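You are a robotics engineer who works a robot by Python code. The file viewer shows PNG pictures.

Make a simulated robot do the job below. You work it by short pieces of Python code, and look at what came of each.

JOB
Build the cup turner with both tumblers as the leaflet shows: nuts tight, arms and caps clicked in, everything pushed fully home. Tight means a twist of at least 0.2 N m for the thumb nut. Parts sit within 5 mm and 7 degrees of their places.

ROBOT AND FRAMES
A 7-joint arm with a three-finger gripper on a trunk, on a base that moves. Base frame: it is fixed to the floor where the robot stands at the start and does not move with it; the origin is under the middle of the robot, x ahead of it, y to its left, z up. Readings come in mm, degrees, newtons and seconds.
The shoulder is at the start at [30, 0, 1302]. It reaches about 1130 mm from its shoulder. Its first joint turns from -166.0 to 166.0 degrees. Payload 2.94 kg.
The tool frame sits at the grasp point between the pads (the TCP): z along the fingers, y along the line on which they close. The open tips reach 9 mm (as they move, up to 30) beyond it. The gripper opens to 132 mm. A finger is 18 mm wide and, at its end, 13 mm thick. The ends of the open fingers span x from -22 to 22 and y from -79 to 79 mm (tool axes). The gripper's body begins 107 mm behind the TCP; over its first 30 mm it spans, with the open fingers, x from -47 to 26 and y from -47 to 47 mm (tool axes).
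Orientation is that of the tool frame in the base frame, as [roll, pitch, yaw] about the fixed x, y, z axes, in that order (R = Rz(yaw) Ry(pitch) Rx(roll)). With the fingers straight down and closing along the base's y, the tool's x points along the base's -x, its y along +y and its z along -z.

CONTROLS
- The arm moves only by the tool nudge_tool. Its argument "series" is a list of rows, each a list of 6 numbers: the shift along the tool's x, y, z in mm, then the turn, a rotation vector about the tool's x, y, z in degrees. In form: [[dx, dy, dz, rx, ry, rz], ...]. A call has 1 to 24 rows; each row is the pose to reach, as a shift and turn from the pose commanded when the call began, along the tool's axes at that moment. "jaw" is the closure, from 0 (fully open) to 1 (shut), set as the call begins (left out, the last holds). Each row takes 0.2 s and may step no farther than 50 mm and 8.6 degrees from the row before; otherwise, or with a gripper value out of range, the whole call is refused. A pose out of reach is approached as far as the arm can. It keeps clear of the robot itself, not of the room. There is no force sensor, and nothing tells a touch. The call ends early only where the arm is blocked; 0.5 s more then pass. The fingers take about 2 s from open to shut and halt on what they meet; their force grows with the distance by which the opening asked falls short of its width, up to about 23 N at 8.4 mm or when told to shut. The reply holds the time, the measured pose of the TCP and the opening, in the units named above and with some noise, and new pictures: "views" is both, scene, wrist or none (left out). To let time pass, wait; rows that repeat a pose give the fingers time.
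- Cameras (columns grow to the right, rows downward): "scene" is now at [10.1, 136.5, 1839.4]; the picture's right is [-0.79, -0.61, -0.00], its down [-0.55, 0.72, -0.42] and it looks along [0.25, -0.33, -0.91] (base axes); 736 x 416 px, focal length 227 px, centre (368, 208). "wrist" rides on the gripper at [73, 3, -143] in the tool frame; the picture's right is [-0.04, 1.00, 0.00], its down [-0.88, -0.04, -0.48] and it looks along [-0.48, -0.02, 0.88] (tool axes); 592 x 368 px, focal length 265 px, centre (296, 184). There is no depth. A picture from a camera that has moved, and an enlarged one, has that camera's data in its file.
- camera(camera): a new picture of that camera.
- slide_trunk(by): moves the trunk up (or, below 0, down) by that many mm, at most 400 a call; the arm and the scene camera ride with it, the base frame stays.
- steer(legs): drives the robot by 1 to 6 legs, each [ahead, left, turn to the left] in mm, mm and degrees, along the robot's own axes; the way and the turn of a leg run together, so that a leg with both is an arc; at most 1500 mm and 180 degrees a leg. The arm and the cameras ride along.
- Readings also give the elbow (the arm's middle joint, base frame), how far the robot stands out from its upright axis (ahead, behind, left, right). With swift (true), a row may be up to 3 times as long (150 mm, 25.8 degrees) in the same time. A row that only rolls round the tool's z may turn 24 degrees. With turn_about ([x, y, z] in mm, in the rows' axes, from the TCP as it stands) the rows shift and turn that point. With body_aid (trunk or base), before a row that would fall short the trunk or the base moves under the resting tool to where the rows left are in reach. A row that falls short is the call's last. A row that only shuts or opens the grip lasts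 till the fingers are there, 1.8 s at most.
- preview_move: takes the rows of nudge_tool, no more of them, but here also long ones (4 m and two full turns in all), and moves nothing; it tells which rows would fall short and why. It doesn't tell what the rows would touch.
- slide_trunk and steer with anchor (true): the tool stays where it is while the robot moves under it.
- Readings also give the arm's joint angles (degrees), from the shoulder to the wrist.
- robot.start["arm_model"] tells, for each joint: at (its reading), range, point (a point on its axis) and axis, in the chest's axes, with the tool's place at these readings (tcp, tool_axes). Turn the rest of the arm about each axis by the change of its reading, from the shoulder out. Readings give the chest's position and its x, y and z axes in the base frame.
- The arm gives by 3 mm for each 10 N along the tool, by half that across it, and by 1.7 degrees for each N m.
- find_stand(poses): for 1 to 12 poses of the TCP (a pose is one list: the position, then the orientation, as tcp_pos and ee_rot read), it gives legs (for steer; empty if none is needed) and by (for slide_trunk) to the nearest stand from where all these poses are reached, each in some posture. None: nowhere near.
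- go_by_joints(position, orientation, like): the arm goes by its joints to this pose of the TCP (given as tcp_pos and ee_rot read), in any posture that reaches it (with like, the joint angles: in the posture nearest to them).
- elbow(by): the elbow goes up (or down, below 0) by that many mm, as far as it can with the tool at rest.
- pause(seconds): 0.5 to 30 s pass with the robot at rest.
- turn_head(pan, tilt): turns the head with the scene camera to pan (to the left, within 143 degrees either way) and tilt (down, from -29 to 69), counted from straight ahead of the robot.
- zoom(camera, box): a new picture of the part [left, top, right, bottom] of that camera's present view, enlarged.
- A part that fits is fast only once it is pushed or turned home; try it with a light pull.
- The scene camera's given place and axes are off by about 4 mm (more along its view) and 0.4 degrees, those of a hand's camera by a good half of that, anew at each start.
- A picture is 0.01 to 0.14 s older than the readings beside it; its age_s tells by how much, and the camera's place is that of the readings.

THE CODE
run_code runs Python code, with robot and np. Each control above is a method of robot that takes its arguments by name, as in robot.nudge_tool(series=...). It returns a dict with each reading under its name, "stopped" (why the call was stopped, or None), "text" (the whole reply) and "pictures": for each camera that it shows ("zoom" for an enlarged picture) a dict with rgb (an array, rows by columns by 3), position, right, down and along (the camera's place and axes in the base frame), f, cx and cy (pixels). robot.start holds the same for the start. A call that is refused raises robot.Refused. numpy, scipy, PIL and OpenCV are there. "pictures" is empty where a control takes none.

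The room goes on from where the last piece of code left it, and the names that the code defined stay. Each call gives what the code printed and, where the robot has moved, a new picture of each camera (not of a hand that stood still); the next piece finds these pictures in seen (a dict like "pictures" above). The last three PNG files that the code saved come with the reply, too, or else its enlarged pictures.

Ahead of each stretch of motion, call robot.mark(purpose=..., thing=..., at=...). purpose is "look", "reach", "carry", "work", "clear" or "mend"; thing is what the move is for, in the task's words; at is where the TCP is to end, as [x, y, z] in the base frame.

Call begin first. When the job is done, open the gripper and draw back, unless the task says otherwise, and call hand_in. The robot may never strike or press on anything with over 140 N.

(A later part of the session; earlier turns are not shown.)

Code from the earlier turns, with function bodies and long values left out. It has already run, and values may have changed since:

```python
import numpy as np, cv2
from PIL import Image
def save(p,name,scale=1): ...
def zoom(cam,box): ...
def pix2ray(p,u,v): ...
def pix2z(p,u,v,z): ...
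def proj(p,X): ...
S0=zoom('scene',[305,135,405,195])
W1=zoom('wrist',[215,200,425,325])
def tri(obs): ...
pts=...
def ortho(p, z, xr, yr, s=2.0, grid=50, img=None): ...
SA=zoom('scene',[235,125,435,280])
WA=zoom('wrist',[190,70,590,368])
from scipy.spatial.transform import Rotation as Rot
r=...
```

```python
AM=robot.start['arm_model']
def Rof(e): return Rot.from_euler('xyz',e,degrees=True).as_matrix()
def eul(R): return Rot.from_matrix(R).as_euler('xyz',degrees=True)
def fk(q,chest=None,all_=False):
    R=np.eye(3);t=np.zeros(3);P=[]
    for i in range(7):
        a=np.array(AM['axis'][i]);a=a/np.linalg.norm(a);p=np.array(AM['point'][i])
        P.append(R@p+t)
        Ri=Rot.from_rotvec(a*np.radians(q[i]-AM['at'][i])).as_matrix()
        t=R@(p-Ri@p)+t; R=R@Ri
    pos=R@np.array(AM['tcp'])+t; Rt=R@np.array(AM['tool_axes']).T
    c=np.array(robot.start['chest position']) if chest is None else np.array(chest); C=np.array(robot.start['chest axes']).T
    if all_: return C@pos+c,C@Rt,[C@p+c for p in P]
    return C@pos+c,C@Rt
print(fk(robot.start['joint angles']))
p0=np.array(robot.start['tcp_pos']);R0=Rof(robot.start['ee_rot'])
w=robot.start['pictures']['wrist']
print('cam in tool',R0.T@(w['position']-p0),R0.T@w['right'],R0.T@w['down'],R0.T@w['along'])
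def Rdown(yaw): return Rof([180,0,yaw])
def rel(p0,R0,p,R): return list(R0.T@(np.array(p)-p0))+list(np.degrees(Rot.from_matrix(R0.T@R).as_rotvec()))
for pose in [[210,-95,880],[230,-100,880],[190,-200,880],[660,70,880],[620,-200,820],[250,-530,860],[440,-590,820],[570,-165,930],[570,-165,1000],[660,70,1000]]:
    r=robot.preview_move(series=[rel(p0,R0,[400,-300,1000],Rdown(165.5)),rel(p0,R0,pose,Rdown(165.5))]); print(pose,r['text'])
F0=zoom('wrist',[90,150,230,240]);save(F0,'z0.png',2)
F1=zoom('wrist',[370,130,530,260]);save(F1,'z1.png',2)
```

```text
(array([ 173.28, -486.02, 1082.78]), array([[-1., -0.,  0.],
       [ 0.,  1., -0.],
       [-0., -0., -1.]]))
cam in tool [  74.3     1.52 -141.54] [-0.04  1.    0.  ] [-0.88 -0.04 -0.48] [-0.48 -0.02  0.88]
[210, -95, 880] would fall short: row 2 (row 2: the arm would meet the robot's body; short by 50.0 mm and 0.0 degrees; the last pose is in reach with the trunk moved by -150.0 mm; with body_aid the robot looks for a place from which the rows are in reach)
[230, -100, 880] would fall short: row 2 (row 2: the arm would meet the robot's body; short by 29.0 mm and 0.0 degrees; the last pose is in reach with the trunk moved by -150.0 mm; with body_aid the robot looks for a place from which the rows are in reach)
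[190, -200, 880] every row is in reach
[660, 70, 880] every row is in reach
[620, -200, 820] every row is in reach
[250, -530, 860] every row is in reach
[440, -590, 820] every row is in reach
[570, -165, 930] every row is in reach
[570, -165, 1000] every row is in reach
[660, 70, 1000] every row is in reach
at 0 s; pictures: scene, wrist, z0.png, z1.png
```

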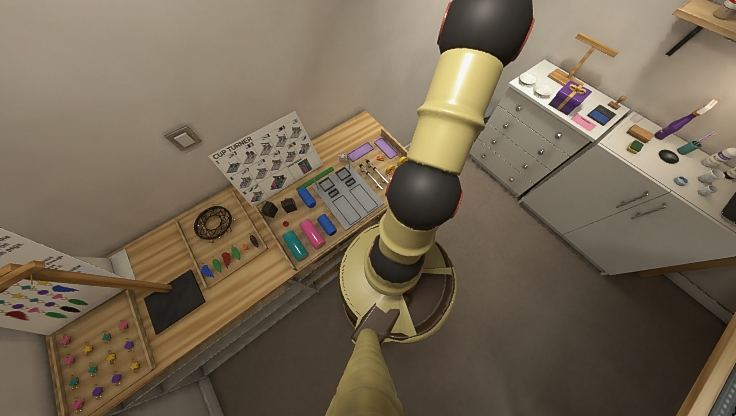

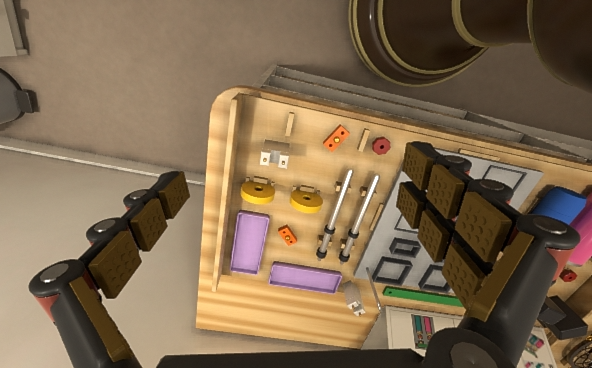

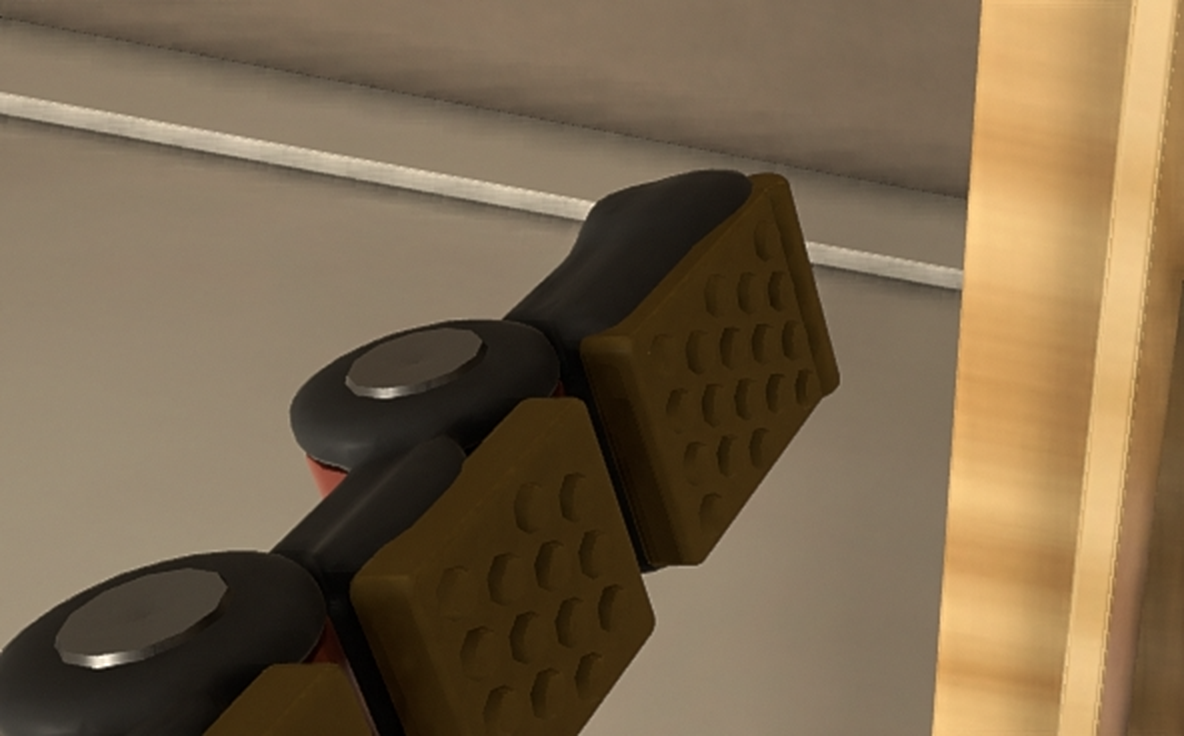

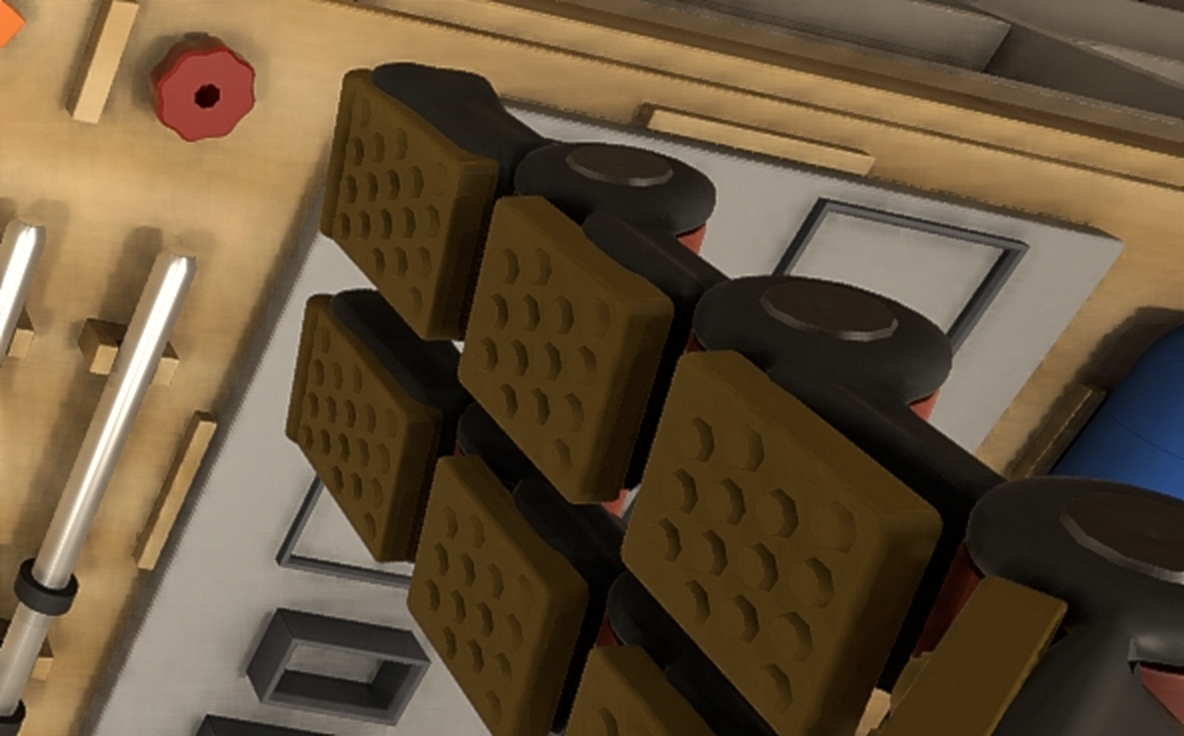

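```python
def toolcam(p,pos,R):
    q=dict(p); q['position']=R.T@(np.array(p['position'])-pos)
    for k in ('right','down','along'): q[k]=R.T@np.array(p[k])
    return q
def pix2plane(p,u,v,n,c):
    d=pix2ray(p,u,v); o=np.array(p['position']); n=np.array(n,float); return o+d*(c-o@n)/(d@n)
f0=toolcam(F0,p0,R0);f1=toolcam(F1,p0,R0)
f0['position']=f1['position']=np.array([73,3,-143.])
for uv in [(788,176),(840,383),(700,565),(635,340),(582,400),(655,620),(412,580)]:
    print(uv,pix2plane(f0,uv[0]/2,uv[1]/2,[0,1,0],-66))
for uv in [(345,73),(320,228),(307,298),(286,433),(380,560),(478,163),(425,338),(497,198),(458,375),(572,500),(645,298),(680,352),(622,552),(905,512)]:
    print(uv,pix2plane(f1,uv[0]/2,uv[1]/2,[0,1,0],66))
```

```text
(788, 176) [  7.42 -66.    -2.07]
(840, 383) [ -9.68 -66.    -2.7 ]
(700, 565) [ -8.26 -66.   -27.82]
(635, 340) [  8.26 -66.   -27.01]
(582, 400) [  8.34 -66.   -34.18]
(655, 620) [ -7.7  -66.   -34.36]
(412, 580) [  9.08 -66.   -52.85]
(345, 73) [16.55 66.    6.59]
(320, 228) [-1.35 66.    6.44]
(307, 298) [-10.33  66.     6.82]
(286, 433) [-28.38  66.     6.47]
(380, 560) [-25.5   66.   -21.25]
(478, 163) [ 19.27  66.   -23.61]
(425, 338) [  0.35  66.   -20.91]
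(497, 198) [ 17.89  66.   -27.83]
(458, 375) [  0.58  66.   -27.98]
(572, 500) [  1.45  66.   -48.07]
(645, 298) [ 20.16  66.   -49.79]
(680, 352) [ 18.72  66.   -54.86]
(622, 552) [  1.95  66.   -55.18]
(905, 512) [ 20.86  66.   -75.91]
at 0 s; pictures: none, as the robot has not moved
```

```python
import time
t=time.time();M0=zoom('scene',[255,190,305,224]);print(time.time()-t); save(M0,'z0.png',2)
for uv in [(292,415),(590,208),(505,318),(415,360),(140,615),(0,660),(275,550),(745,178)]:
    print(uv,pix2plane(f0,uv[0]/2,uv[1]/2,[1,0,0],8.3))
L0=zoom('scene',[228,142,268,172]); save(L0,'z1.png',2)
```

```text
0.9977920055389404
(292, 415) [  8.3  -83.09 -34.64]
(590, 208) [  8.3  -77.49  -7.99]
(505, 318) [  8.3  -75.8  -23.62]
(415, 360) [  8.3  -78.94 -28.6 ]
(140, 615) [  8.3  -79.73 -54.  ]
(0, 660) [  8.3  -84.63 -57.38]
(275, 550) [  8.3  -75.92 -48.58]
(745, 178) [  8.3  -68.14  -4.02]
at 0 s; pictures: z0.png, z1.png
```

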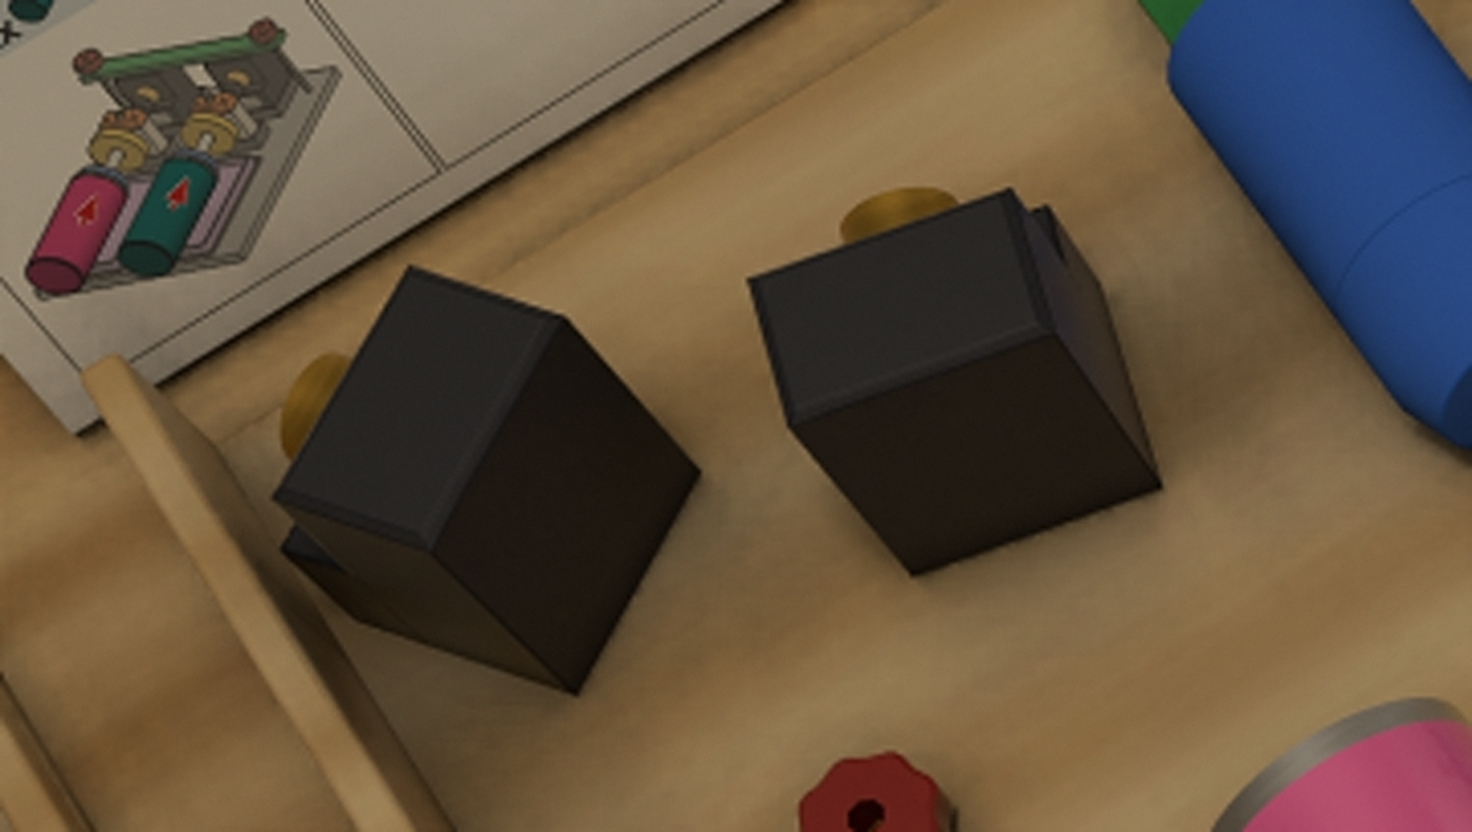

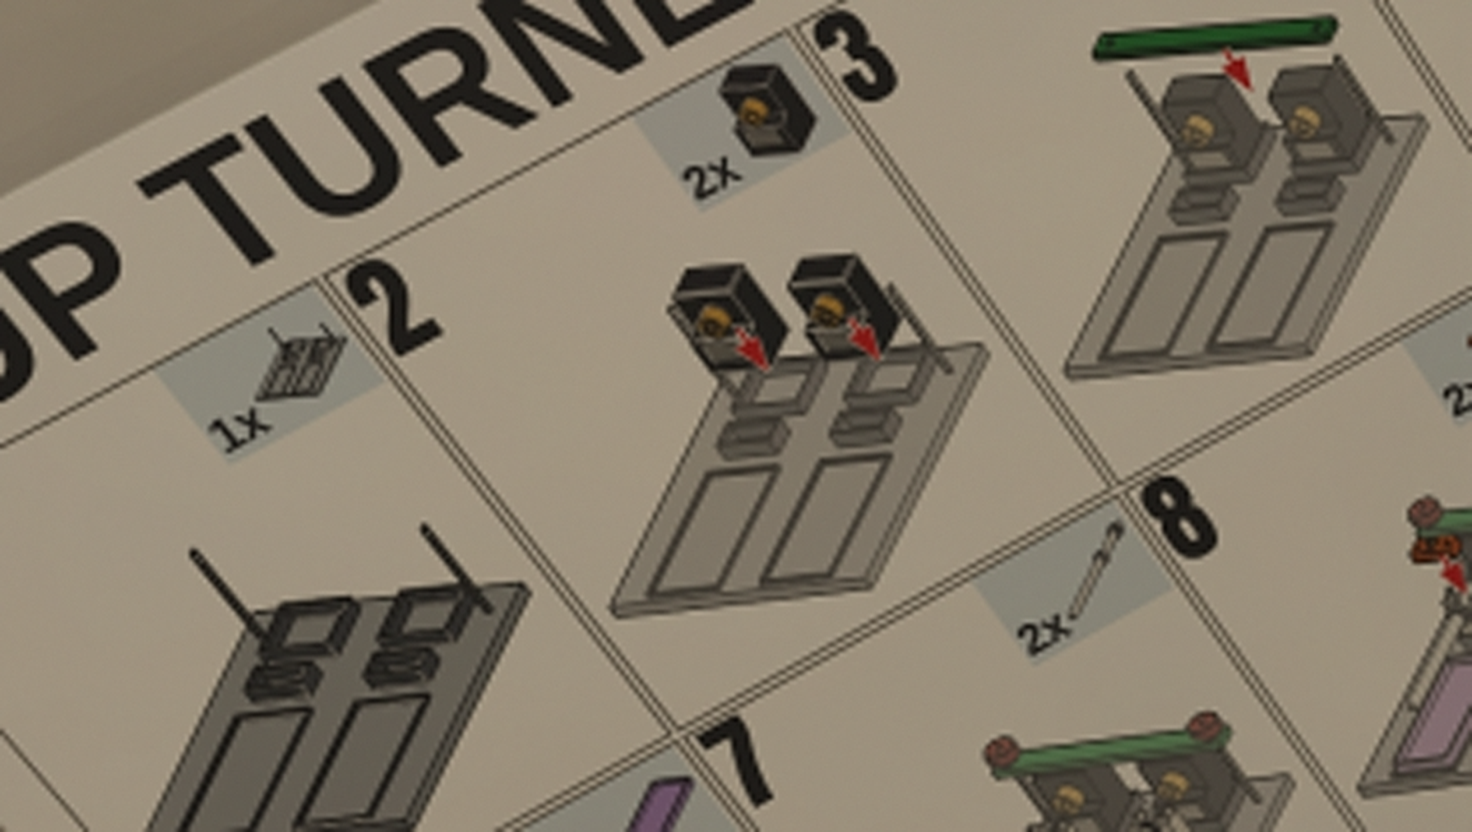

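```python
ZT=811
def vert(p,uv,XY):
    # height on the vertical line through XY seen at uv
    d=pix2ray(p,*uv);o=np.array(p['position'])
    t=((XY[:2]-o[:2])@d[:2])/(d[:2]@d[:2]); return o+t*d
h=lambda a:(a[0]/2,a[1]/2)
for name,bot,top,oth in [('m1',[(914,577),(1163,487)],[(790,428),(1056,333)],[(747,280),(1013,187)]),('m2',[(578,696),(701,471)],[(432,549),(568,317)],[(272,496),(409,265)])]:
    B=[pix2z(M0,*h(b),ZT) for b in bot]; T=[vert(M0,h(t),b) for t,b in zip(top,B)]
    zt=np.mean([t[2] for t in T]); O=[pix2z(M0,*h(b),zt) for b in oth]
    print(name,B,T,O,np.linalg.norm(B[0]-B[1]),np.linalg.norm(O[0]-T[0]),np.degrees(np.arctan2(*(B[0]-B[1])[[1,0]]))-90)
b=pix2z(M0,*h((356,621)),ZT);print(b,np.linalg.norm(b-B[0]),vert(M0,h((280,547)),b))
```

```text
m1 [array([594.44,  30.74, 811.  ]), array([568.86, -14.02, 811.  ])] [array([594.48,  30.93, 883.05]), array([568.86, -13.99, 883.08])] [array([623.98,  14.2 , 883.07]), array([597.99, -31.11, 883.07])] 51.556909413298925 33.92160331758016 -29.752486937025886
m2 [array([628.77,  89.75, 811.  ]), array([645.77,  40.71, 811.  ])] [array([628.74,  89.4 , 884.  ]), array([645.74,  40.51, 882.42])] [array([661.39, 100.36, 883.21]), array([677.73,  51.62, 883.21])] 51.904477658461154 34.4463249854741 19.11222820058275
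[676.19 105.81 811.  ] 50.06645350440372 [676.17 105.37 847.48]
at 0 s; pictures: none, as the robot has not moved
```

```python
import pickle
from scipy.spatial.transform import Slerp
from scipy.optimize import least_squares
ST={'CP':np.array(robot.start['tcp_pos'],float),'CR':Rof([180,0,180]),'last':robot.start}
LOG=[]
def build(wps,v=45,w=8.0,blend=30,acc=3,p_start=None,R_start=None):
    # wps: (pos,R[,speed]) ; returns a list of poses, one per row
    P=[ST['CP'] if p_start is None else p_start]+[np.array(a[0],float) for a in wps]; Rs=[ST['CR'] if R_start is None else R_start]+[a[1] for a in wps]
    V=[a[2] if len(a)>2 else v for a in wps]
    # dense polyline in 'row time'
    T=[0]
    for i in range(len(wps)):
        d=np.linalg.norm(P[i+1]-P[i]); a=np.degrees(Rot.from_matrix(Rs[i].T@Rs[i+1]).magnitude())
        T.append(T[-1]+max(d/V[i],a/w,1e-3))
    T=np.array(T); P=np.array(P); sl=Slerp(T,Rot.from_matrix(Rs))
    def pos(t): return np.array([np.interp(t,T,P[:,k]) for k in range(3)])
    def posb(t):
        for i in range(1,len(T)-1):
            la=np.linalg.norm(P[i]-P[i-1]);lb=np.linalg.norm(P[i+1]-P[i])
            if min(la,lb)<1e-6: continue
            r=min(blend,0.45*la,0.45*lb); ta=T[i]-(T[i]-T[i-1])*r/la; tb=T[i]+(T[i+1]-T[i])*r/lb
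            if ta<t<tb:
                s=0.5*(t-ta)/(T[i]-ta) if t<T[i] else 0.5+0.5*(t-T[i])/(tb-T[i])
                return (1-s)**2*pos(ta)+2*s*(1-s)*P[i]+s*s*pos(tb)
        return pos(t)
    tot=T[-1]; n=max(1,int(np.ceil(tot-1e-6)))
    if n>=2 and acc: 
        n+=1; wt=np.ones(n); wt[0]=wt[-1]=0.5
    else: wt=np.ones(n)
    ts=np.cumsum(wt)/wt.sum()*tot; ts[-1]=tot
    return [(posb(t),sl(min(t,tot)).as_matrix()) for t in ts]
def send(poses,jaw=None,quiet=False,**kw):
    out=None
    while poses:
        ch,poses=poses[:24],poses[24:]
        rows=[[float(x) for x in rel(ST['CP'],ST['CR'],p,R)] for p,R in ch]
        a=dict(series=rows,**kw)
        if jaw is not None: a['jaw']=float(jaw); jaw=None
        out=robot.nudge_tool(**a)
        ST['CP'],ST['CR']=np.array(ch[-1][0],float),ch[-1][1]; ST['last']=out
        mp=np.array(out['tcp_pos']);mR=Rof(out['ee_rot'])
        LOG.append((ST['CP'].copy(),ST['CR'].copy(),{k:v for k,v in out.items() if k!='pictures'}))
        if not quiet: print(f"t={out['time']} rows={len(rows)} tcp={mp} rot={out['ee_rot']} err={mp-ST['CP']} rerr={np.degrees(Rot.from_matrix(mR@ST['CR'].T).as_rotvec())} open={out['opening']} q={out['joint angles']} stopped={out['stopped']}")
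        if out['stopped']: print(out['text']); break
    return out
def go(wps,jaw=None,send_kw={},**kw): return send(build(wps,**kw),jaw,**send_kw)
def prev(wps,**kw):
    ps=build(wps,**kw); print(len(ps),robot.preview_move(series=[[float(x) for x in rel(ST['CP'],ST['CR'],p,R)] for p,R in ps[:24]])['text'])
def mosaic(cam,s=4,box=None):
    W,H=(592,368) if cam=='wrist' else (736,416)
    if box is None: box=[0,0,W,H]
    tw,th=W//s,H//s
    out=None
    xs=list(range(box[0],box[2]-tw,tw))+[box[2]-tw]; ys=list(range(box[1],box[3]-th,th))+[box[3]-th]
    for y in ys:
        for x in xs:
            p=zoom(cam,[x,y,x+tw,y+th])
            if out is None:
                out={k:v for k,v in p.items()}; out['rgb']=np.zeros((int((box[3]-box[1])*s),int((box[2]-box[0])*s),3),np.uint8)
                out['f']=p['f']; out['cx']=(W/2-box[0])*s; out['cy']=(H/2-box[1])*s
            ox=out['cx']-p['cx']; oy=out['cy']-p['cy']
            assert abs(ox-round(ox))<0.06 and abs(oy-round(oy))<0.06,(ox,oy)
            ox=int(round(ox));oy=int(round(oy))
            hh,ww=out['rgb'][oy:oy+H,ox:ox+W].shape[:2]
            out['rgb'][oy:oy+H,ox:ox+W]=np.array(p['rgb'])[:hh,:ww]
    out['cam']=cam; out['CP']=ST['CP'].copy(); out['CR']=ST['CR'].copy(); out['read']={k:v for k,v in ST['last'].items() if k not in('pictures','arm_model')}
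    return out
VW={}
t=time.time();VW['w0']=mosaic('wrist'); VW['s0']=mosaic('scene',4,[200,100,440,285]);print(time.time()-t,VW['w0']['f'],VW['s0']['f'])
robot.mark(purpose='reach',thing='motor',at=[596,0,965])
r=go([([420,-205,1000],Rdown(165.4))])
VW['w1']=mosaic('wrist'); save(VW['w1'],'z0.png',0.66)
print(r['text'])
```

```text
12.22958254814148 1060.6 908.0
t=3.2 rows=10 tcp=[ 419.6 -204.2 1002. ] rot=[-180.0, -0.2, 165.3] err=[-0.4  0.8  2. ] rerr=[ 0.05  0.19 -0.1 ] open=132.0 q=[27.9, 12.7, 35.1, 110.3, 0.0, 21.9, -13.1] stopped=None
time: 3.2
tcp_pos: [419.6, -204.2, 1002.0]
ee_rot: [-180.0, -0.2, 165.3]
opening: 132.0
joint angles: [27.9, 12.7, 35.1, 110.3, 0.0, 21.9, -13.1]
elbow: [247.3, -112.1, 1641.2]
joints allow a turn about the tool's z of: [180.0, -160.0]
trunk travel left (down, up): [-366.0, 174.0]
robot x, y, heading: [1.7, 0.0, -0.2]
stands out: [483.0, 270.0, 270.0, 291.0]
chest position: [5.2, -1.2, 1301.8]
chest axes: [[1.0, 0.0001, -0.0036], [-0.0001, 1.0, 0.0007], [0.0036, -0.0007, 1.0]]
head pan, tilt: [-52.4, 65.2]
at 3 s; pictures: scene, wrist, z0.png
```

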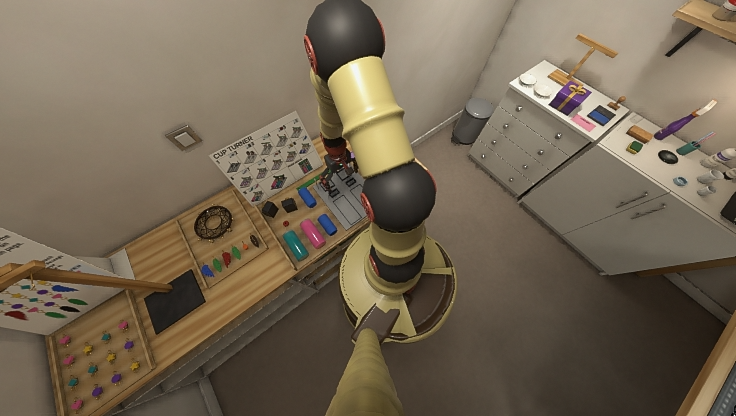

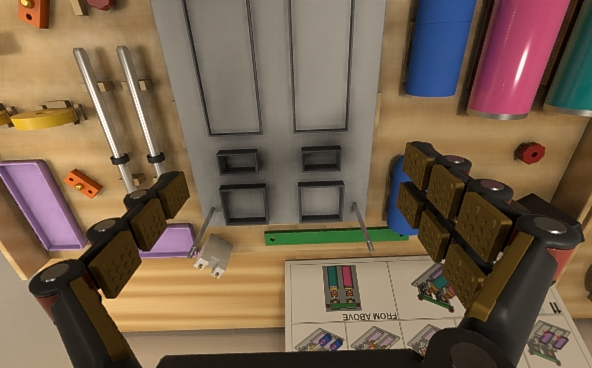

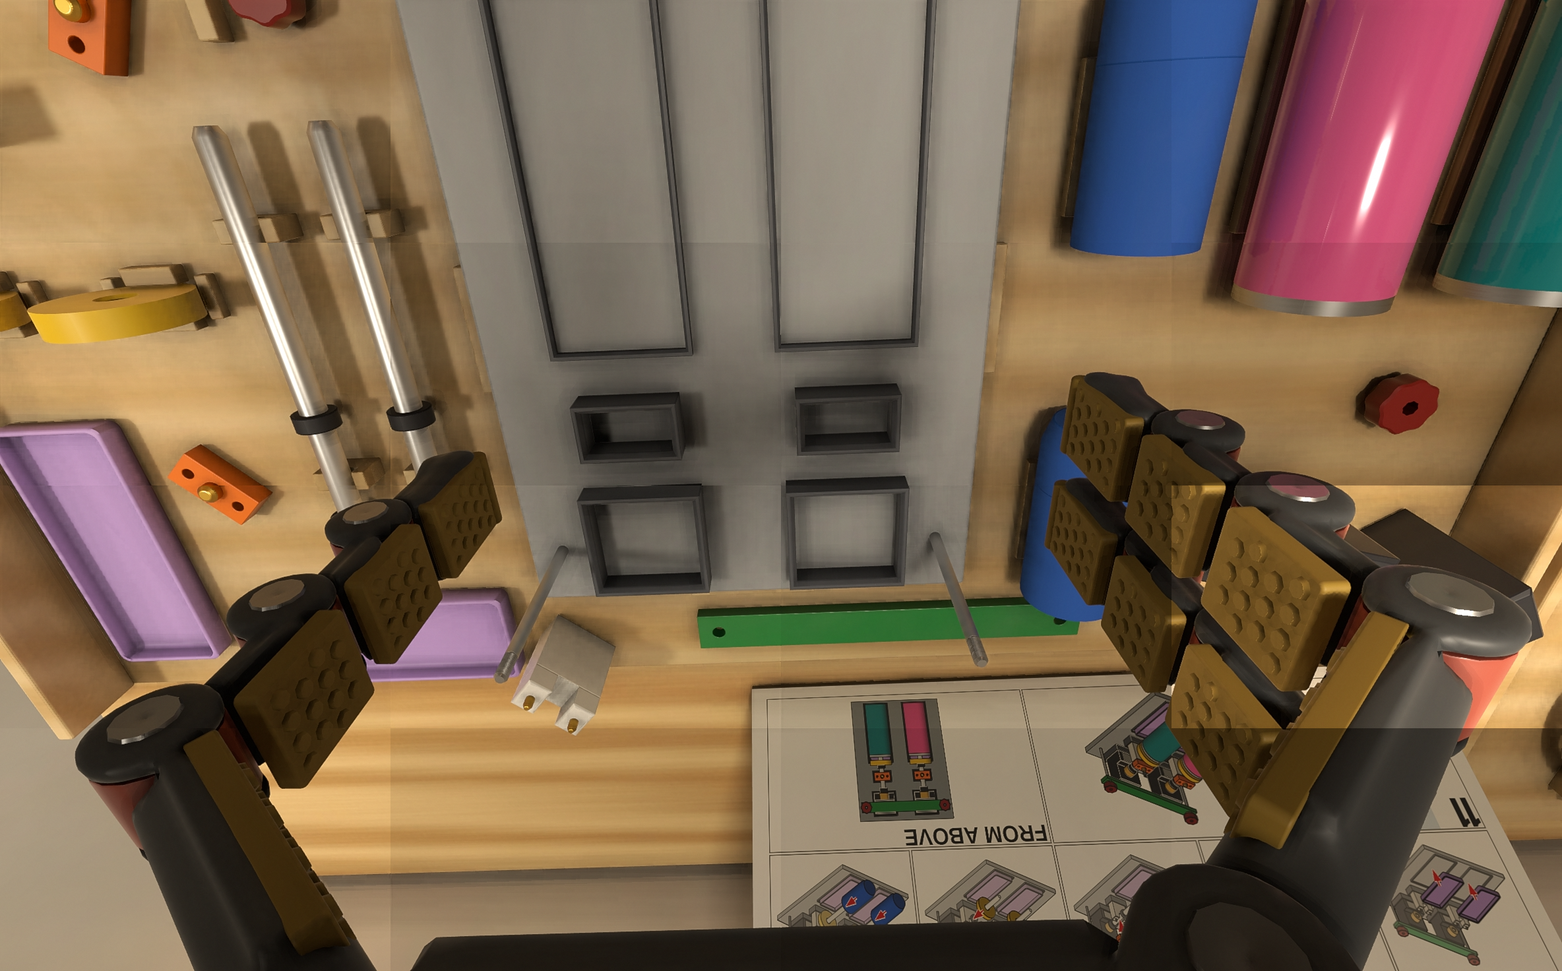

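```python
def crop(p,box,scale=1):
    q=dict(p); x0,y0,x1,y1=[int(b) for b in box]
    im=Image.fromarray(p['rgb']).crop((x0,y0,x1,y1)).resize((int((x1-x0)*scale),int((y1-y0)*scale)),Image.LANCZOS)
    q['rgb']=np.array(im); q['f']=p['f']*scale; q['cx']=(p['cx']-x0)*scale; q['cy']=(p['cy']-y0)*scale
    return q
A=zoom('wrist',[300,258,400,320]); Image.fromarray(A['rgb']).rotate(180).resize((1480,920),Image.LANCZOS).save('z0.png')
B=zoom('wrist',[180,120,390,262]); save(B,'z1.png',2.5)
VW['s1']=mosaic('scene',4,[200,100,440,285])
print(VW['s1']['position'],VW['s1']['along'],VW['w1']['position'])
mp=np.array(r['tcp_pos']);mR=Rof(r['ee_rot'])
tc=toolcam(VW['w1'],mp,mR);print([tc[k]*(1 if k=='position' else 100) for k in ('position','right','down','along')])
tc=toolcam(VW['w0'],p0,R0);print([tc[k]*(1 if k=='position' else 100) for k in ('position','right','down','along')])
```

```text
[  13.7  140.5 1839.1] [ 0.25 -0.33 -0.91] [ 350.  -183.  1143.2]
[array([  73.19,    2.84, -140.95]), array([-4.36, 99.91,  0.  ]), array([-87.92,  -3.83, -47.5 ]), array([-47.45,  -2.08,  88.  ])]
[array([  74.3 ,    1.52, -141.54]), array([-4.2 , 99.92,  0.04]), array([-87.74,  -3.66, -47.84]), array([-47.8 ,  -2.04,  87.81])]
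at 3 s; pictures: z0.png, z1.png
```

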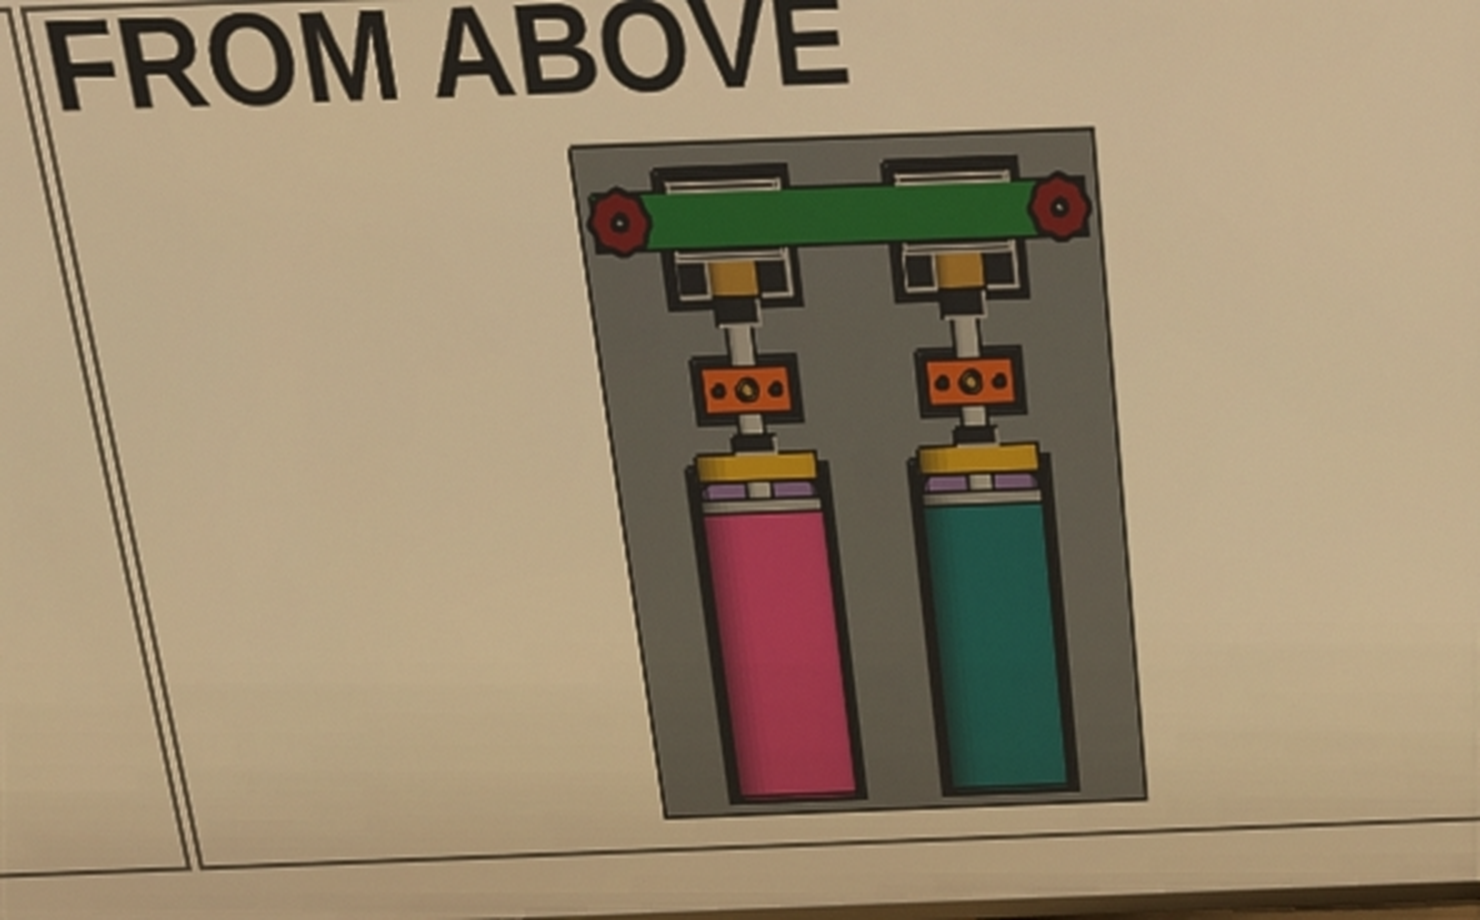

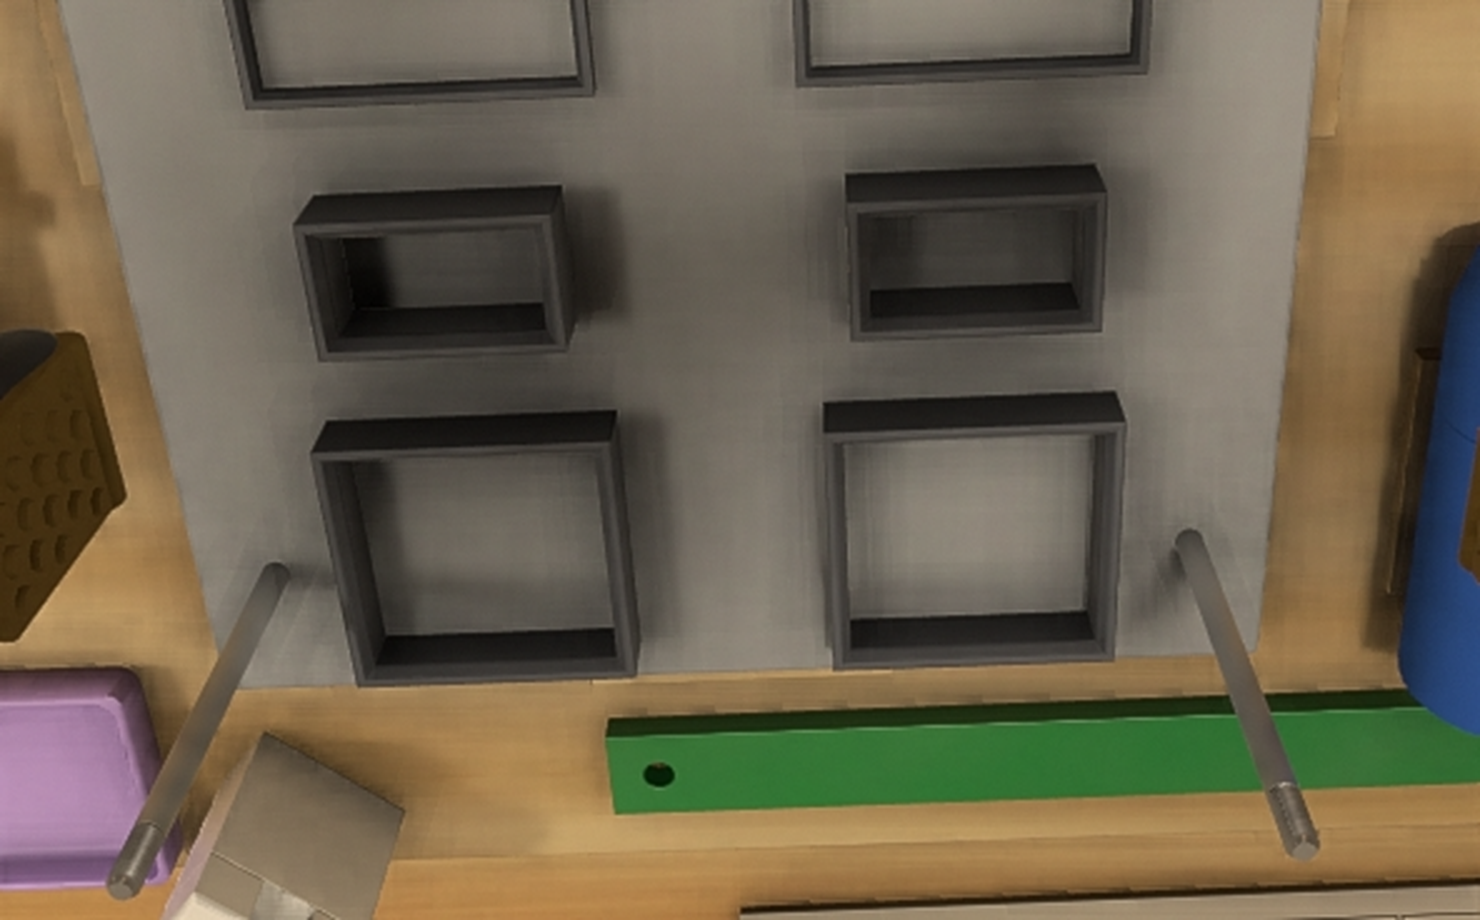

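```python
from scipy.ndimage import map_coordinates, gaussian_filter
def Rz(a): return Rot.from_euler('z',a,degrees=True).as_matrix()
def box(lo,hi,R=np.eye(3),t=np.zeros(3),edges='sil',tag=''): return dict(k='box',lo=np.array(lo,float),hi=np.array(hi,float),R=R,t=np.array(t,float),edges=edges,tag=tag)
def cyl(a,b,r,R=np.eye(3),t=np.zeros(3),ends=(1,1),sides=True,full=(0,0),tag='',r2=None): return dict(k='cyl',a=R@np.array(a,float)+t,b=R@np.array(b,float)+t,r=r,r2=r if r2 is None else r2,ends=ends,sides=sides,full=full,tag=tag)
def circ(c,n,r,R=np.eye(3),t=np.zeros(3),tag=''): return dict(k='circ',c=R@np.array(c,float)+t,n=R@np.array(n,float),r=r,tag=tag)
def seg(a,b,R=np.eye(3),t=np.zeros(3),tag=''): return dict(k='seg',a=R@np.array(a,float)+t,b=R@np.array(b,float)+t,tag=tag)
def perp(n):
    n=n/np.linalg.norm(n); a=np.cross(n,[0,0,1.]) if abs(n[2])<0.9 else np.cross(n,[1.,0,0]); a/=np.linalg.norm(a); return a,np.cross(n,a)
NS=12
def samples(prims,o):
    # fixed-size list of sample points, tangents, use-flags
    P=[];T=[];U=[];I=[]
    s=(np.arange(NS)+0.5)/NS*0.88+0.06
    for ip,pr in enumerate(prims):
        n0=len(P)
        if pr['k']=='box':
            lo,hi,R,t=pr['lo'],pr['hi'],pr['R'],pr['t']; ol=R.T@(o-t)
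            vis=[(ol[i]<lo[i],ol[i]>hi[i]) for i in range(3)]
            for ax in range(3):
                j,k=[(1,2),(0,2),(0,1)][ax]
                for sj in (0,1):
                    for sk in (0,1):
                        a=np.zeros(3);a[j]=(lo,hi)[sj][j];a[k]=(lo,hi)[sk][k]
                        pts=np.tile(a,(NS,1));pts[:,ax]=lo[ax]+s*(hi[ax]-lo[ax])
                        n=int(vis[j][sj])+int(vis[k][sk]); e=pr['edges']
                        use=(n==1) if 'sil' in e else (n>=1)
                        if 'top' in e: use=use and ax!=2 and sk==1
                        if 'nobot' in e and ax!=2 and sk==0: use=False
                        if 'noup' in e and ax!=2 and sk==1: use=False
                        if 'none' in e: use=False
                        P.append(pts@R.T+t);T.append(np.tile(R[:,ax],(NS,1)));U.append(np.full(NS,use))
        elif pr['k']=='seg':
            a,b=pr['a'],pr['b'];P.append(a+s[:,None]*(b-a));T.append(np.tile((b-a)/np.linalg.norm(b-a),(NS,1)));U.append(np.full(NS,True))
        elif pr['k']=='circ':
            e1,e2=perp(pr['n']);th=np.arange(2*NS)*np.pi/NS
            P.append(pr['c']+pr['r']*(np.cos(th)[:,None]*e1+np.sin(th)[:,None]*e2));T.append(-np.sin(th)[:,None]*e1+np.cos(th)[:,None]*e2);U.append(np.full(2*NS,True))
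        elif pr['k']=='cyl':
            a,b,r=pr['a'],pr['b'],pr['r'];n=(b-a)/np.linalg.norm(b-a);w=o-a;w=w-(w@n)*n;D=np.linalg.norm(w);e1=w/D;e2=np.cross(n,e1);al=np.arccos(min(r/D,1))
            for sg in (1,-1):
                off=(np.cos(al)*e1+sg*np.sin(al)*e2)
                P.append(a+r*off+s[:,None]*(b-a+(pr['r2']-r)*off));T.append(np.tile(n,(NS,1)));U.append(np.full(NS,pr['sides'] and D>r))
            th=(np.arange(2*NS)+.5)*np.pi/NS-np.pi
            for ie,(c,nn,rr) in enumerate(((a,-n,r),(b,n,pr['r2']))):
                capvis=(o-c)@nn>0; near=np.abs(th)<al
                use=(~near if capvis else near)
                if pr['full'][ie] and capvis: use=np.full(2*NS,True)
                P.append(c+rr*(np.cos(th)[:,None]*e1+np.sin(th)[:,None]*e2));T.append(-np.sin(th)[:,None]*e1+np.cos(th)[:,None]*e2);U.append(use&bool(pr['ends'][ie]))
        I.append(np.full(sum(len(x) for x in P[n0:]),ip))
    return np.concatenate(P),np.concatenate(T),np.concatenate(U),np.concatenate(I)
def occluded(P,I,prims,o,eps=0.8):
    occ=np.zeros(len(P),bool); D=P-o; L=np.linalg.norm(D,axis=1); D=D/L[:,None]
    for ip,pr in enumerate(prims):
        if 'noocc' in pr['tag']: continue
        if pr['k']=='box':
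            ol=pr['R'].T@(o-pr['t']);dl=D@pr['R']+1e-12
            t1=(pr['lo']-ol)/dl;t2=(pr['hi']-ol)/dl;tn=np.minimum(t1,t2).max(1);tf=np.maximum(t1,t2).min(1)
            occ|=(tn<tf)&(tn<L-eps)&(tf>0)&(I!=ip)
        elif pr['k']=='cyl':
            a,b,r=pr['a'],pr['b'],pr['r'];h_=np.linalg.norm(b-a);n=(b-a)/h_;w=o-a;wn=w@n;dn=D@n+1e-12;wp=w-wn*n;dp=D-dn[:,None]*n
            A_=(dp**2).sum(1)+1e-12;B_=dp@wp;C_=wp@wp-r*r;disc=B_*B_-A_*C_;ok=disc>0;sq=np.sqrt(np.maximum(disc,0))
            t1=-wn/dn;t2=(h_-wn)/dn;tn=np.maximum((-B_-sq)/A_,np.minimum(t1,t2));tf=np.minimum((-B_+sq)/A_,np.maximum(t1,t2))
            occ|=ok&(tn<tf)&(tn<L-eps)&(tf>0)&(I!=ip)
    return occ
def prep(v):
    if '_g' not in v: v['_g']=np.stack([gaussian_filter(np.sqrt(v['rgb'][...,c].astype(np.float32)+4),1.0) for c in range(3)])
    return v['_g']
def snap(v,prims,rng,occl=(),thr=0.05):
    o=np.array(v['position']);P,T,U,I=samples(prims,o)
    U=U&~occluded(P,I,list(prims)+list(occl),o)&((P-o)@np.array(v['along'])>5)
    uv=proj(v,P);tt=proj(v,P+T*0.2)-uv;tt/=np.linalg.norm(tt,axis=1)[:,None]+1e-9;nn=np.stack([-tt[:,1],tt[:,0]],1)
    H,W=v['rgb'].shape[:2];U&=(uv[:,0]>rng+3)&(uv[:,0]<W-rng-3)&(uv[:,1]>rng+3)&(uv[:,1]<H-rng-3)
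    if 'mask' in v:
        ii=np.where(U)[0];U[ii]=~v['mask'][uv[ii,1].astype(int),uv[ii,0].astype(int)]
    idx=np.where(U)[0];g=prep(v);ds=np.arange(-rng-1,rng+1.01,0.5)
    Q=uv[idx,None,None,:]+ds[None,:,None,None]*nn[idx,None,None,:]+np.array([-2,0,2.])[None,None,:,None]*tt[idx,None,None,:]-0.5
    prof=np.stack([map_coordinates(g[c],[Q[...,1],Q[...,0]],order=1).mean(2) for c in range(3)],-1)
    gr=np.linalg.norm(prof[:,2:]-prof[:,:-2],axis=2);dd=ds[1:-1]
    gw=gr*np.exp(-0.5*(dd/(rng*0.9))**2)[None]
    loc=np.zeros_like(gr,bool);loc[:,1:-1]=(gr[:,1:-1]>=gr[:,2:])&(gr[:,1:-1]>=gr[:,:-2]);gw=gw*loc
    k=np.clip(gw.argmax(1),1,len(dd)-2);ar=np.arange(len(idx));y0,y1,y2=gr[ar,k-1],gr[ar,k],gr[ar,k+1]
    d=dd[k]+0.5*np.clip(0.5*(y0-y2)/(y0-2*y1+y2-1e-9),-1,1);ok=(y1>thr)&(gw[ar,k]>0)
    return idx[ok],(uv[idx]+d[:,None]*nn[idx])[ok],nn[idx][ok],np.clip(y1[ok]/0.4,0.3,1)
def draw(v,prims,occl=(),box_=None,scale=None,col=(255,255,0),name='z0.png',pad=40,maxw=1400,maxh=900,gamma=0.7):
    o=np.array(v['position']);P,T,U,I=samples(prims,o);U=U&~occluded(P,I,list(prims)+list(occl),o)&((P-o)@np.array(v['along'])>5)
    uv=proj(v,P[U]);H,W=v['rgb'].shape[:2]
    if box_ is None: box_=[max(0,uv[:,0].min()-pad),max(0,uv[:,1].min()-pad),min(W,uv[:,0].max()+pad),min(H,uv[:,1].max()+pad)]
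    if scale is None: scale=min(maxw/(box_[2]-box_[0]),maxh/(box_[3]-box_[1]),4)
    c=crop(v,box_,scale);im=(255*(c['rgb']/255.)**gamma).astype(np.uint8).copy()
    for a in proj(c,P[U]):
        if abs(a).max()<5000: cv2.circle(im,(int(round((a[0]-.5)*16)),int(round((a[1]-.5)*16))),22,col,-1,cv2.LINE_AA,4)
    if name: Image.fromarray(im).save(name)
    c['drawn']=im
    return c
def movecam(v,dp,dr):
    # shift (camera axes) and turn (deg, camera axes)
    q=dict(v);prep(v);q['_g']=v['_g'];C=np.stack([v['right'],v['down'],v['along']],1).astype(float);u_,_,vt=np.linalg.svd(C);C=u_@vt
    q['position']=np.array(v['position'])+C@np.array(dp);C=C@Rot.from_rotvec(np.radians(dr)).as_matrix();q['right'],q['down'],q['along']=C.T
    return q
def fit(fn,par,free,rngs=(12,6,3),prior=None,extra=None,verbose=True,sig=0.7):
    # fn(par)-> list of (view,prims,occluders); free: names
    par=dict(par);p00=dict(par)
    def unpack(x):
        q=dict(par);q.update(zip(free,x));return q
    for rng in rngs:
        S=[snap(v,pr,rng,oc) for v,pr,oc in fn(par)]
        def res(x,split=False):
            q=unpack(x);out=[]
            for (v,pr,oc),(idx,tg,nn,wt) in zip(fn(q),S):
                P=samples(pr,np.array(v['position']))[0][idx];e=((proj(v,P)-tg)*nn).sum(1)
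                if split: out.append(e);continue
                c=max(rng/4,0.8);out.append(np.sign(e)*c*np.sqrt(np.log1p((e/c)**2))*wt/sig)
            if split: return out
            if prior: out.append(np.array([(q[k]-(s[0] if isinstance(s,tuple) else p00[k]))/(s[1] if isinstance(s,tuple) else s) for k,s in prior.items()]))
            if extra: out.append(extra(q))
            return np.concatenate(out)
        so=least_squares(res,[par[k] for k in free],method='lm',x_scale=1.0,diff_step=None,max_nfev=25*(len(free)+1));par=unpack(so.x)
    if verbose:
        print('n,med:',[(len(e),round(float(np.median(np.abs(e))),2)) if len(e) else 0 for e in res(so.x,True)])
        sd=np.sqrt(np.diag(np.linalg.pinv(so.jac.T@so.jac)));print(', '.join(f'{k}={par[k]:.2f}({s:.2f})' for k,s in zip(free,sd)))
    return par
PL=dict(x=540,y=-258,z=822,yaw=-14.6,sv=100,sh=99,lv=52,mu0=-39,mu1=23,mw=31,mh=14,pu0=-90,pu1=-57,pw=27,ph=16,fu0=-262,fu1=-104,fw=32,fh=5,bu0=-268,bu1=33,bw=118,bt=10)
def plate(q,studs=True,frames=True,slab=True):
    R=Rz(q['yaw']);t=np.array([q['x'],q['y'],q['z']]);L=[]
    for s in (1,-1):
        c=s*q['lv']
        L+=[box([q['mu0'],c-q['mw'],0],[q['mu1'],c+q['mw'],q['mh']],R,t),box([q['pu0'],c-q['pw'],0],[q['pu1'],c+q['pw'],q['ph']],R,t)]
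        if frames:L+=[box([q['fu0'],c-q['fw'],0],[q['fu1'],c+q['fw'],q['fh']],R,t)]
        if studs:L+=[cyl([0,s*q['sv'],0],[0,s*q['sv'],q['sh']-1],3,R,t,ends=(0,0))]
    if slab:L+=[box([q['bu0'],-q['bw'],-q['bt']],[q['bu1'],q['bw'],0],R,t,edges='top',tag='noocc')]
    return L
# manual points for a first solution
def ppt(q,name):
    s=1 if name[0]=='L' else -1;c=s*q['lv'];k=name[1]
    if k=='s': X=[0,s*q['sv'],q['sh'] if name[2]=='t' else 0]
    else: X=[q[k+'u0'] if name[2]=='f' else q[k+'u1'],c+(q[k+'w'] if name[3]=='l' else -q[k+'w']),q[k+'h'] if name[4]=='t' else 0]
    return Rz(q['yaw'])@np.array(X)+[q['x'],q['y'],q['z']]
ob1={'Rmfrt':(311,453),'Rmflt':(620,441),'Rmblt':(636,676),'Rmbrt':(358,686),'Rmfrb':(326,422),'Rmflb':(616,410),'Lmfrt':(824,433),'Lmflt':(1127,421),'Lmblt':(1114,660),'Lmbrt':(834,670),'Lmfrb':(823,403),'Lmflb':(1116,391),
'Rpfrt':(293,224),'Rpflt':(560,214),'Rpblt':(567,350),'Rpbrt':(319,361),'Rpfrb':(314,196),'Rpflb':(562,184),'Lpfrt':(846,204),'Lpflt':(1107,193),'Lpblt':(1102,331),'Lpbrt':(850,341),'Lpfrb':(845,174),'Lpflb':(1096,164),
'Rsb':(276,575),'Rst':(122,884),'Lsb':(1188,543),'Lst':(1303,847),'Rfbrt':(246,109),'Rfblt':(595,96),'Lfbrt':(796,87),'Lfblt':(1148,73)}
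obs={'Rmblt':(461,518),'Rmbrt':(592,436),'Rmfrt':(683,541),'Rmflt':(551,625),'Rmflb':(553,641),'Lmblt':(228,662),'Lmbrt':(364,578),'Lmfrt':(455,688),'Lmflt':(318,773),'Rpblt':(597,651),'Rpbrt':(703,586),'Rpfrt':(748,638),'Rpflt':(641,705),'Rst':(646,314),'Rsb':(664,470),'Lst':(167,606),'Lsb':(223,748),'Rfbrt':(799,676),'Rfblt':(655,771)}
ob0={'Rst':(1119,768),'Rsb':(1029,483),'Rmbrt':(1066,570),'Rmblt':(1260,598),'Rmflt':(1338,463),'Rmfrb':(1129,399),'Rmflb':(1322,427),'Rpfrb':(1213,271),'Rpflt':(1396,337),'Rpblt':(1352,411),'Rpbrt':(1194,385),'Rfbrt':(1213,217)}
free=['x','y','z','yaw','sv','sh','lv','mu0','mu1','mw','mh','pu0','pu1','pw','ph','fu1','fw']
def res(x):
    q=dict(PL);q.update(zip(free,x));c=x[len(free):];out=[]
    for v,ob,sc,cc in((B,ob1,2.5,c[:6]),(W1,ob0,2.4,c[:6]),(S0,obs,2,c[6:])):
        v=movecam(v,cc[:3],cc[3:])
        for n,uv in ob.items(): out+=list((proj(v,ppt(q,n))*sc-uv)/1.5)
    return np.r_[out,c/np.array([2,2,3,.25,.25,.25,4,4,6,.4,.4,.4])]
so=least_squares(res,[PL[k] for k in free]+[0]*12);PL.update(zip(free,so.x));print({k:round(PL[k],2) for k in free},so.x[len(free):],np.sqrt(np.mean(so.fun**2)))
```

```text
{'x': np.float64(540.52), 'y': np.float64(-257.39), 'z': np.float64(821.86), 'yaw': np.float64(-14.62), 'sv': np.float64(100.6), 'sh': np.float64(97.31), 'lv': np.float64(52.2), 'mu0': np.float64(-37.82), 'mu1': np.float64(21.28), 'mw': np.float64(30.75), 'mh': np.float64(12.96), 'pu0': np.float64(-88.1), 'pu1': np.float64(-59.57), 'pw': np.float64(24.57), 'ph': np.float64(15.87), 'fu1': np.float64(-107.64), 'fw': np.float64(33.21)} [ 0.32 -0.41  0.7   0.49  0.39 -0.15 -2.49 -1.25 -3.46 -0.    0.04 -0.27] 1.0660683961814803
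at 3 s; pictures: none, as the robot has not moved
```

```python
robot.mark(purpose='reach',thing='motor',at=[596,0,955])
r=go([([596,0,955],Rdown(150.2))],jaw=0.42)
VW['w2']=mosaic('wrist'); save(VW['w2'],'z0.png',0.66)
def camtool(v):
    mp=np.array(v['read']['tcp_pos']);mR=Rof(v['read']['ee_rot']);tc=toolcam(v,mp,mR);t2=toolcam(v,v['CP'],v['CR'])
    print('read',[tc[k]*(1 if k=='position' else 100) for k in ('position','right','along')],'cmd',[t2[k]*(1 if k=='position' else 100) for k in ('position','right','along')])
for k in ('w0','w1','w2'): camtool(VW[k])
```

```text
t=6.0 rows=8 tcp=[592.1   0.7 954.7] rot=[-179.8, -0.1, 150.3] err=[-3.9  0.7 -0.3] rerr=[-0.12  0.19  0.1 ] open=76.9 q=[0.0, 29.2, 31.4, 90.9, 0.0, 28.4, 29.7] stopped=None
read [array([  74.3 ,    1.52, -141.54]), array([-4.2 , 99.92,  0.04]), array([-47.8 ,  -2.04,  87.81])] cmd [array([  73.8,    1.4, -141.8]), array([-4.37, 99.91, -0.12]), array([-47.49,  -1.97,  87.98])]
read [array([  73.19,    2.84, -140.95]), array([-4.36, 99.91,  0.  ]), array([-47.45,  -2.08,  88.  ])] cmd [array([  73.29,    3.64, -143.2 ]), array([-4.53, 99.9 ,  0.02]), array([-47.14,  -2.16,  88.17])]
read [array([  70.89,    2.84, -144.39]), array([-4.4 , 99.9 , -0.11]), array([-47.44,  -2.01,  88.  ])] cmd [array([  74.37,    1.89, -144.2 ]), array([-4.23, 99.91,  0.25]), array([-47.29,  -2.23,  88.08])]
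at 6 s; pictures: scene, wrist, z0.png
```

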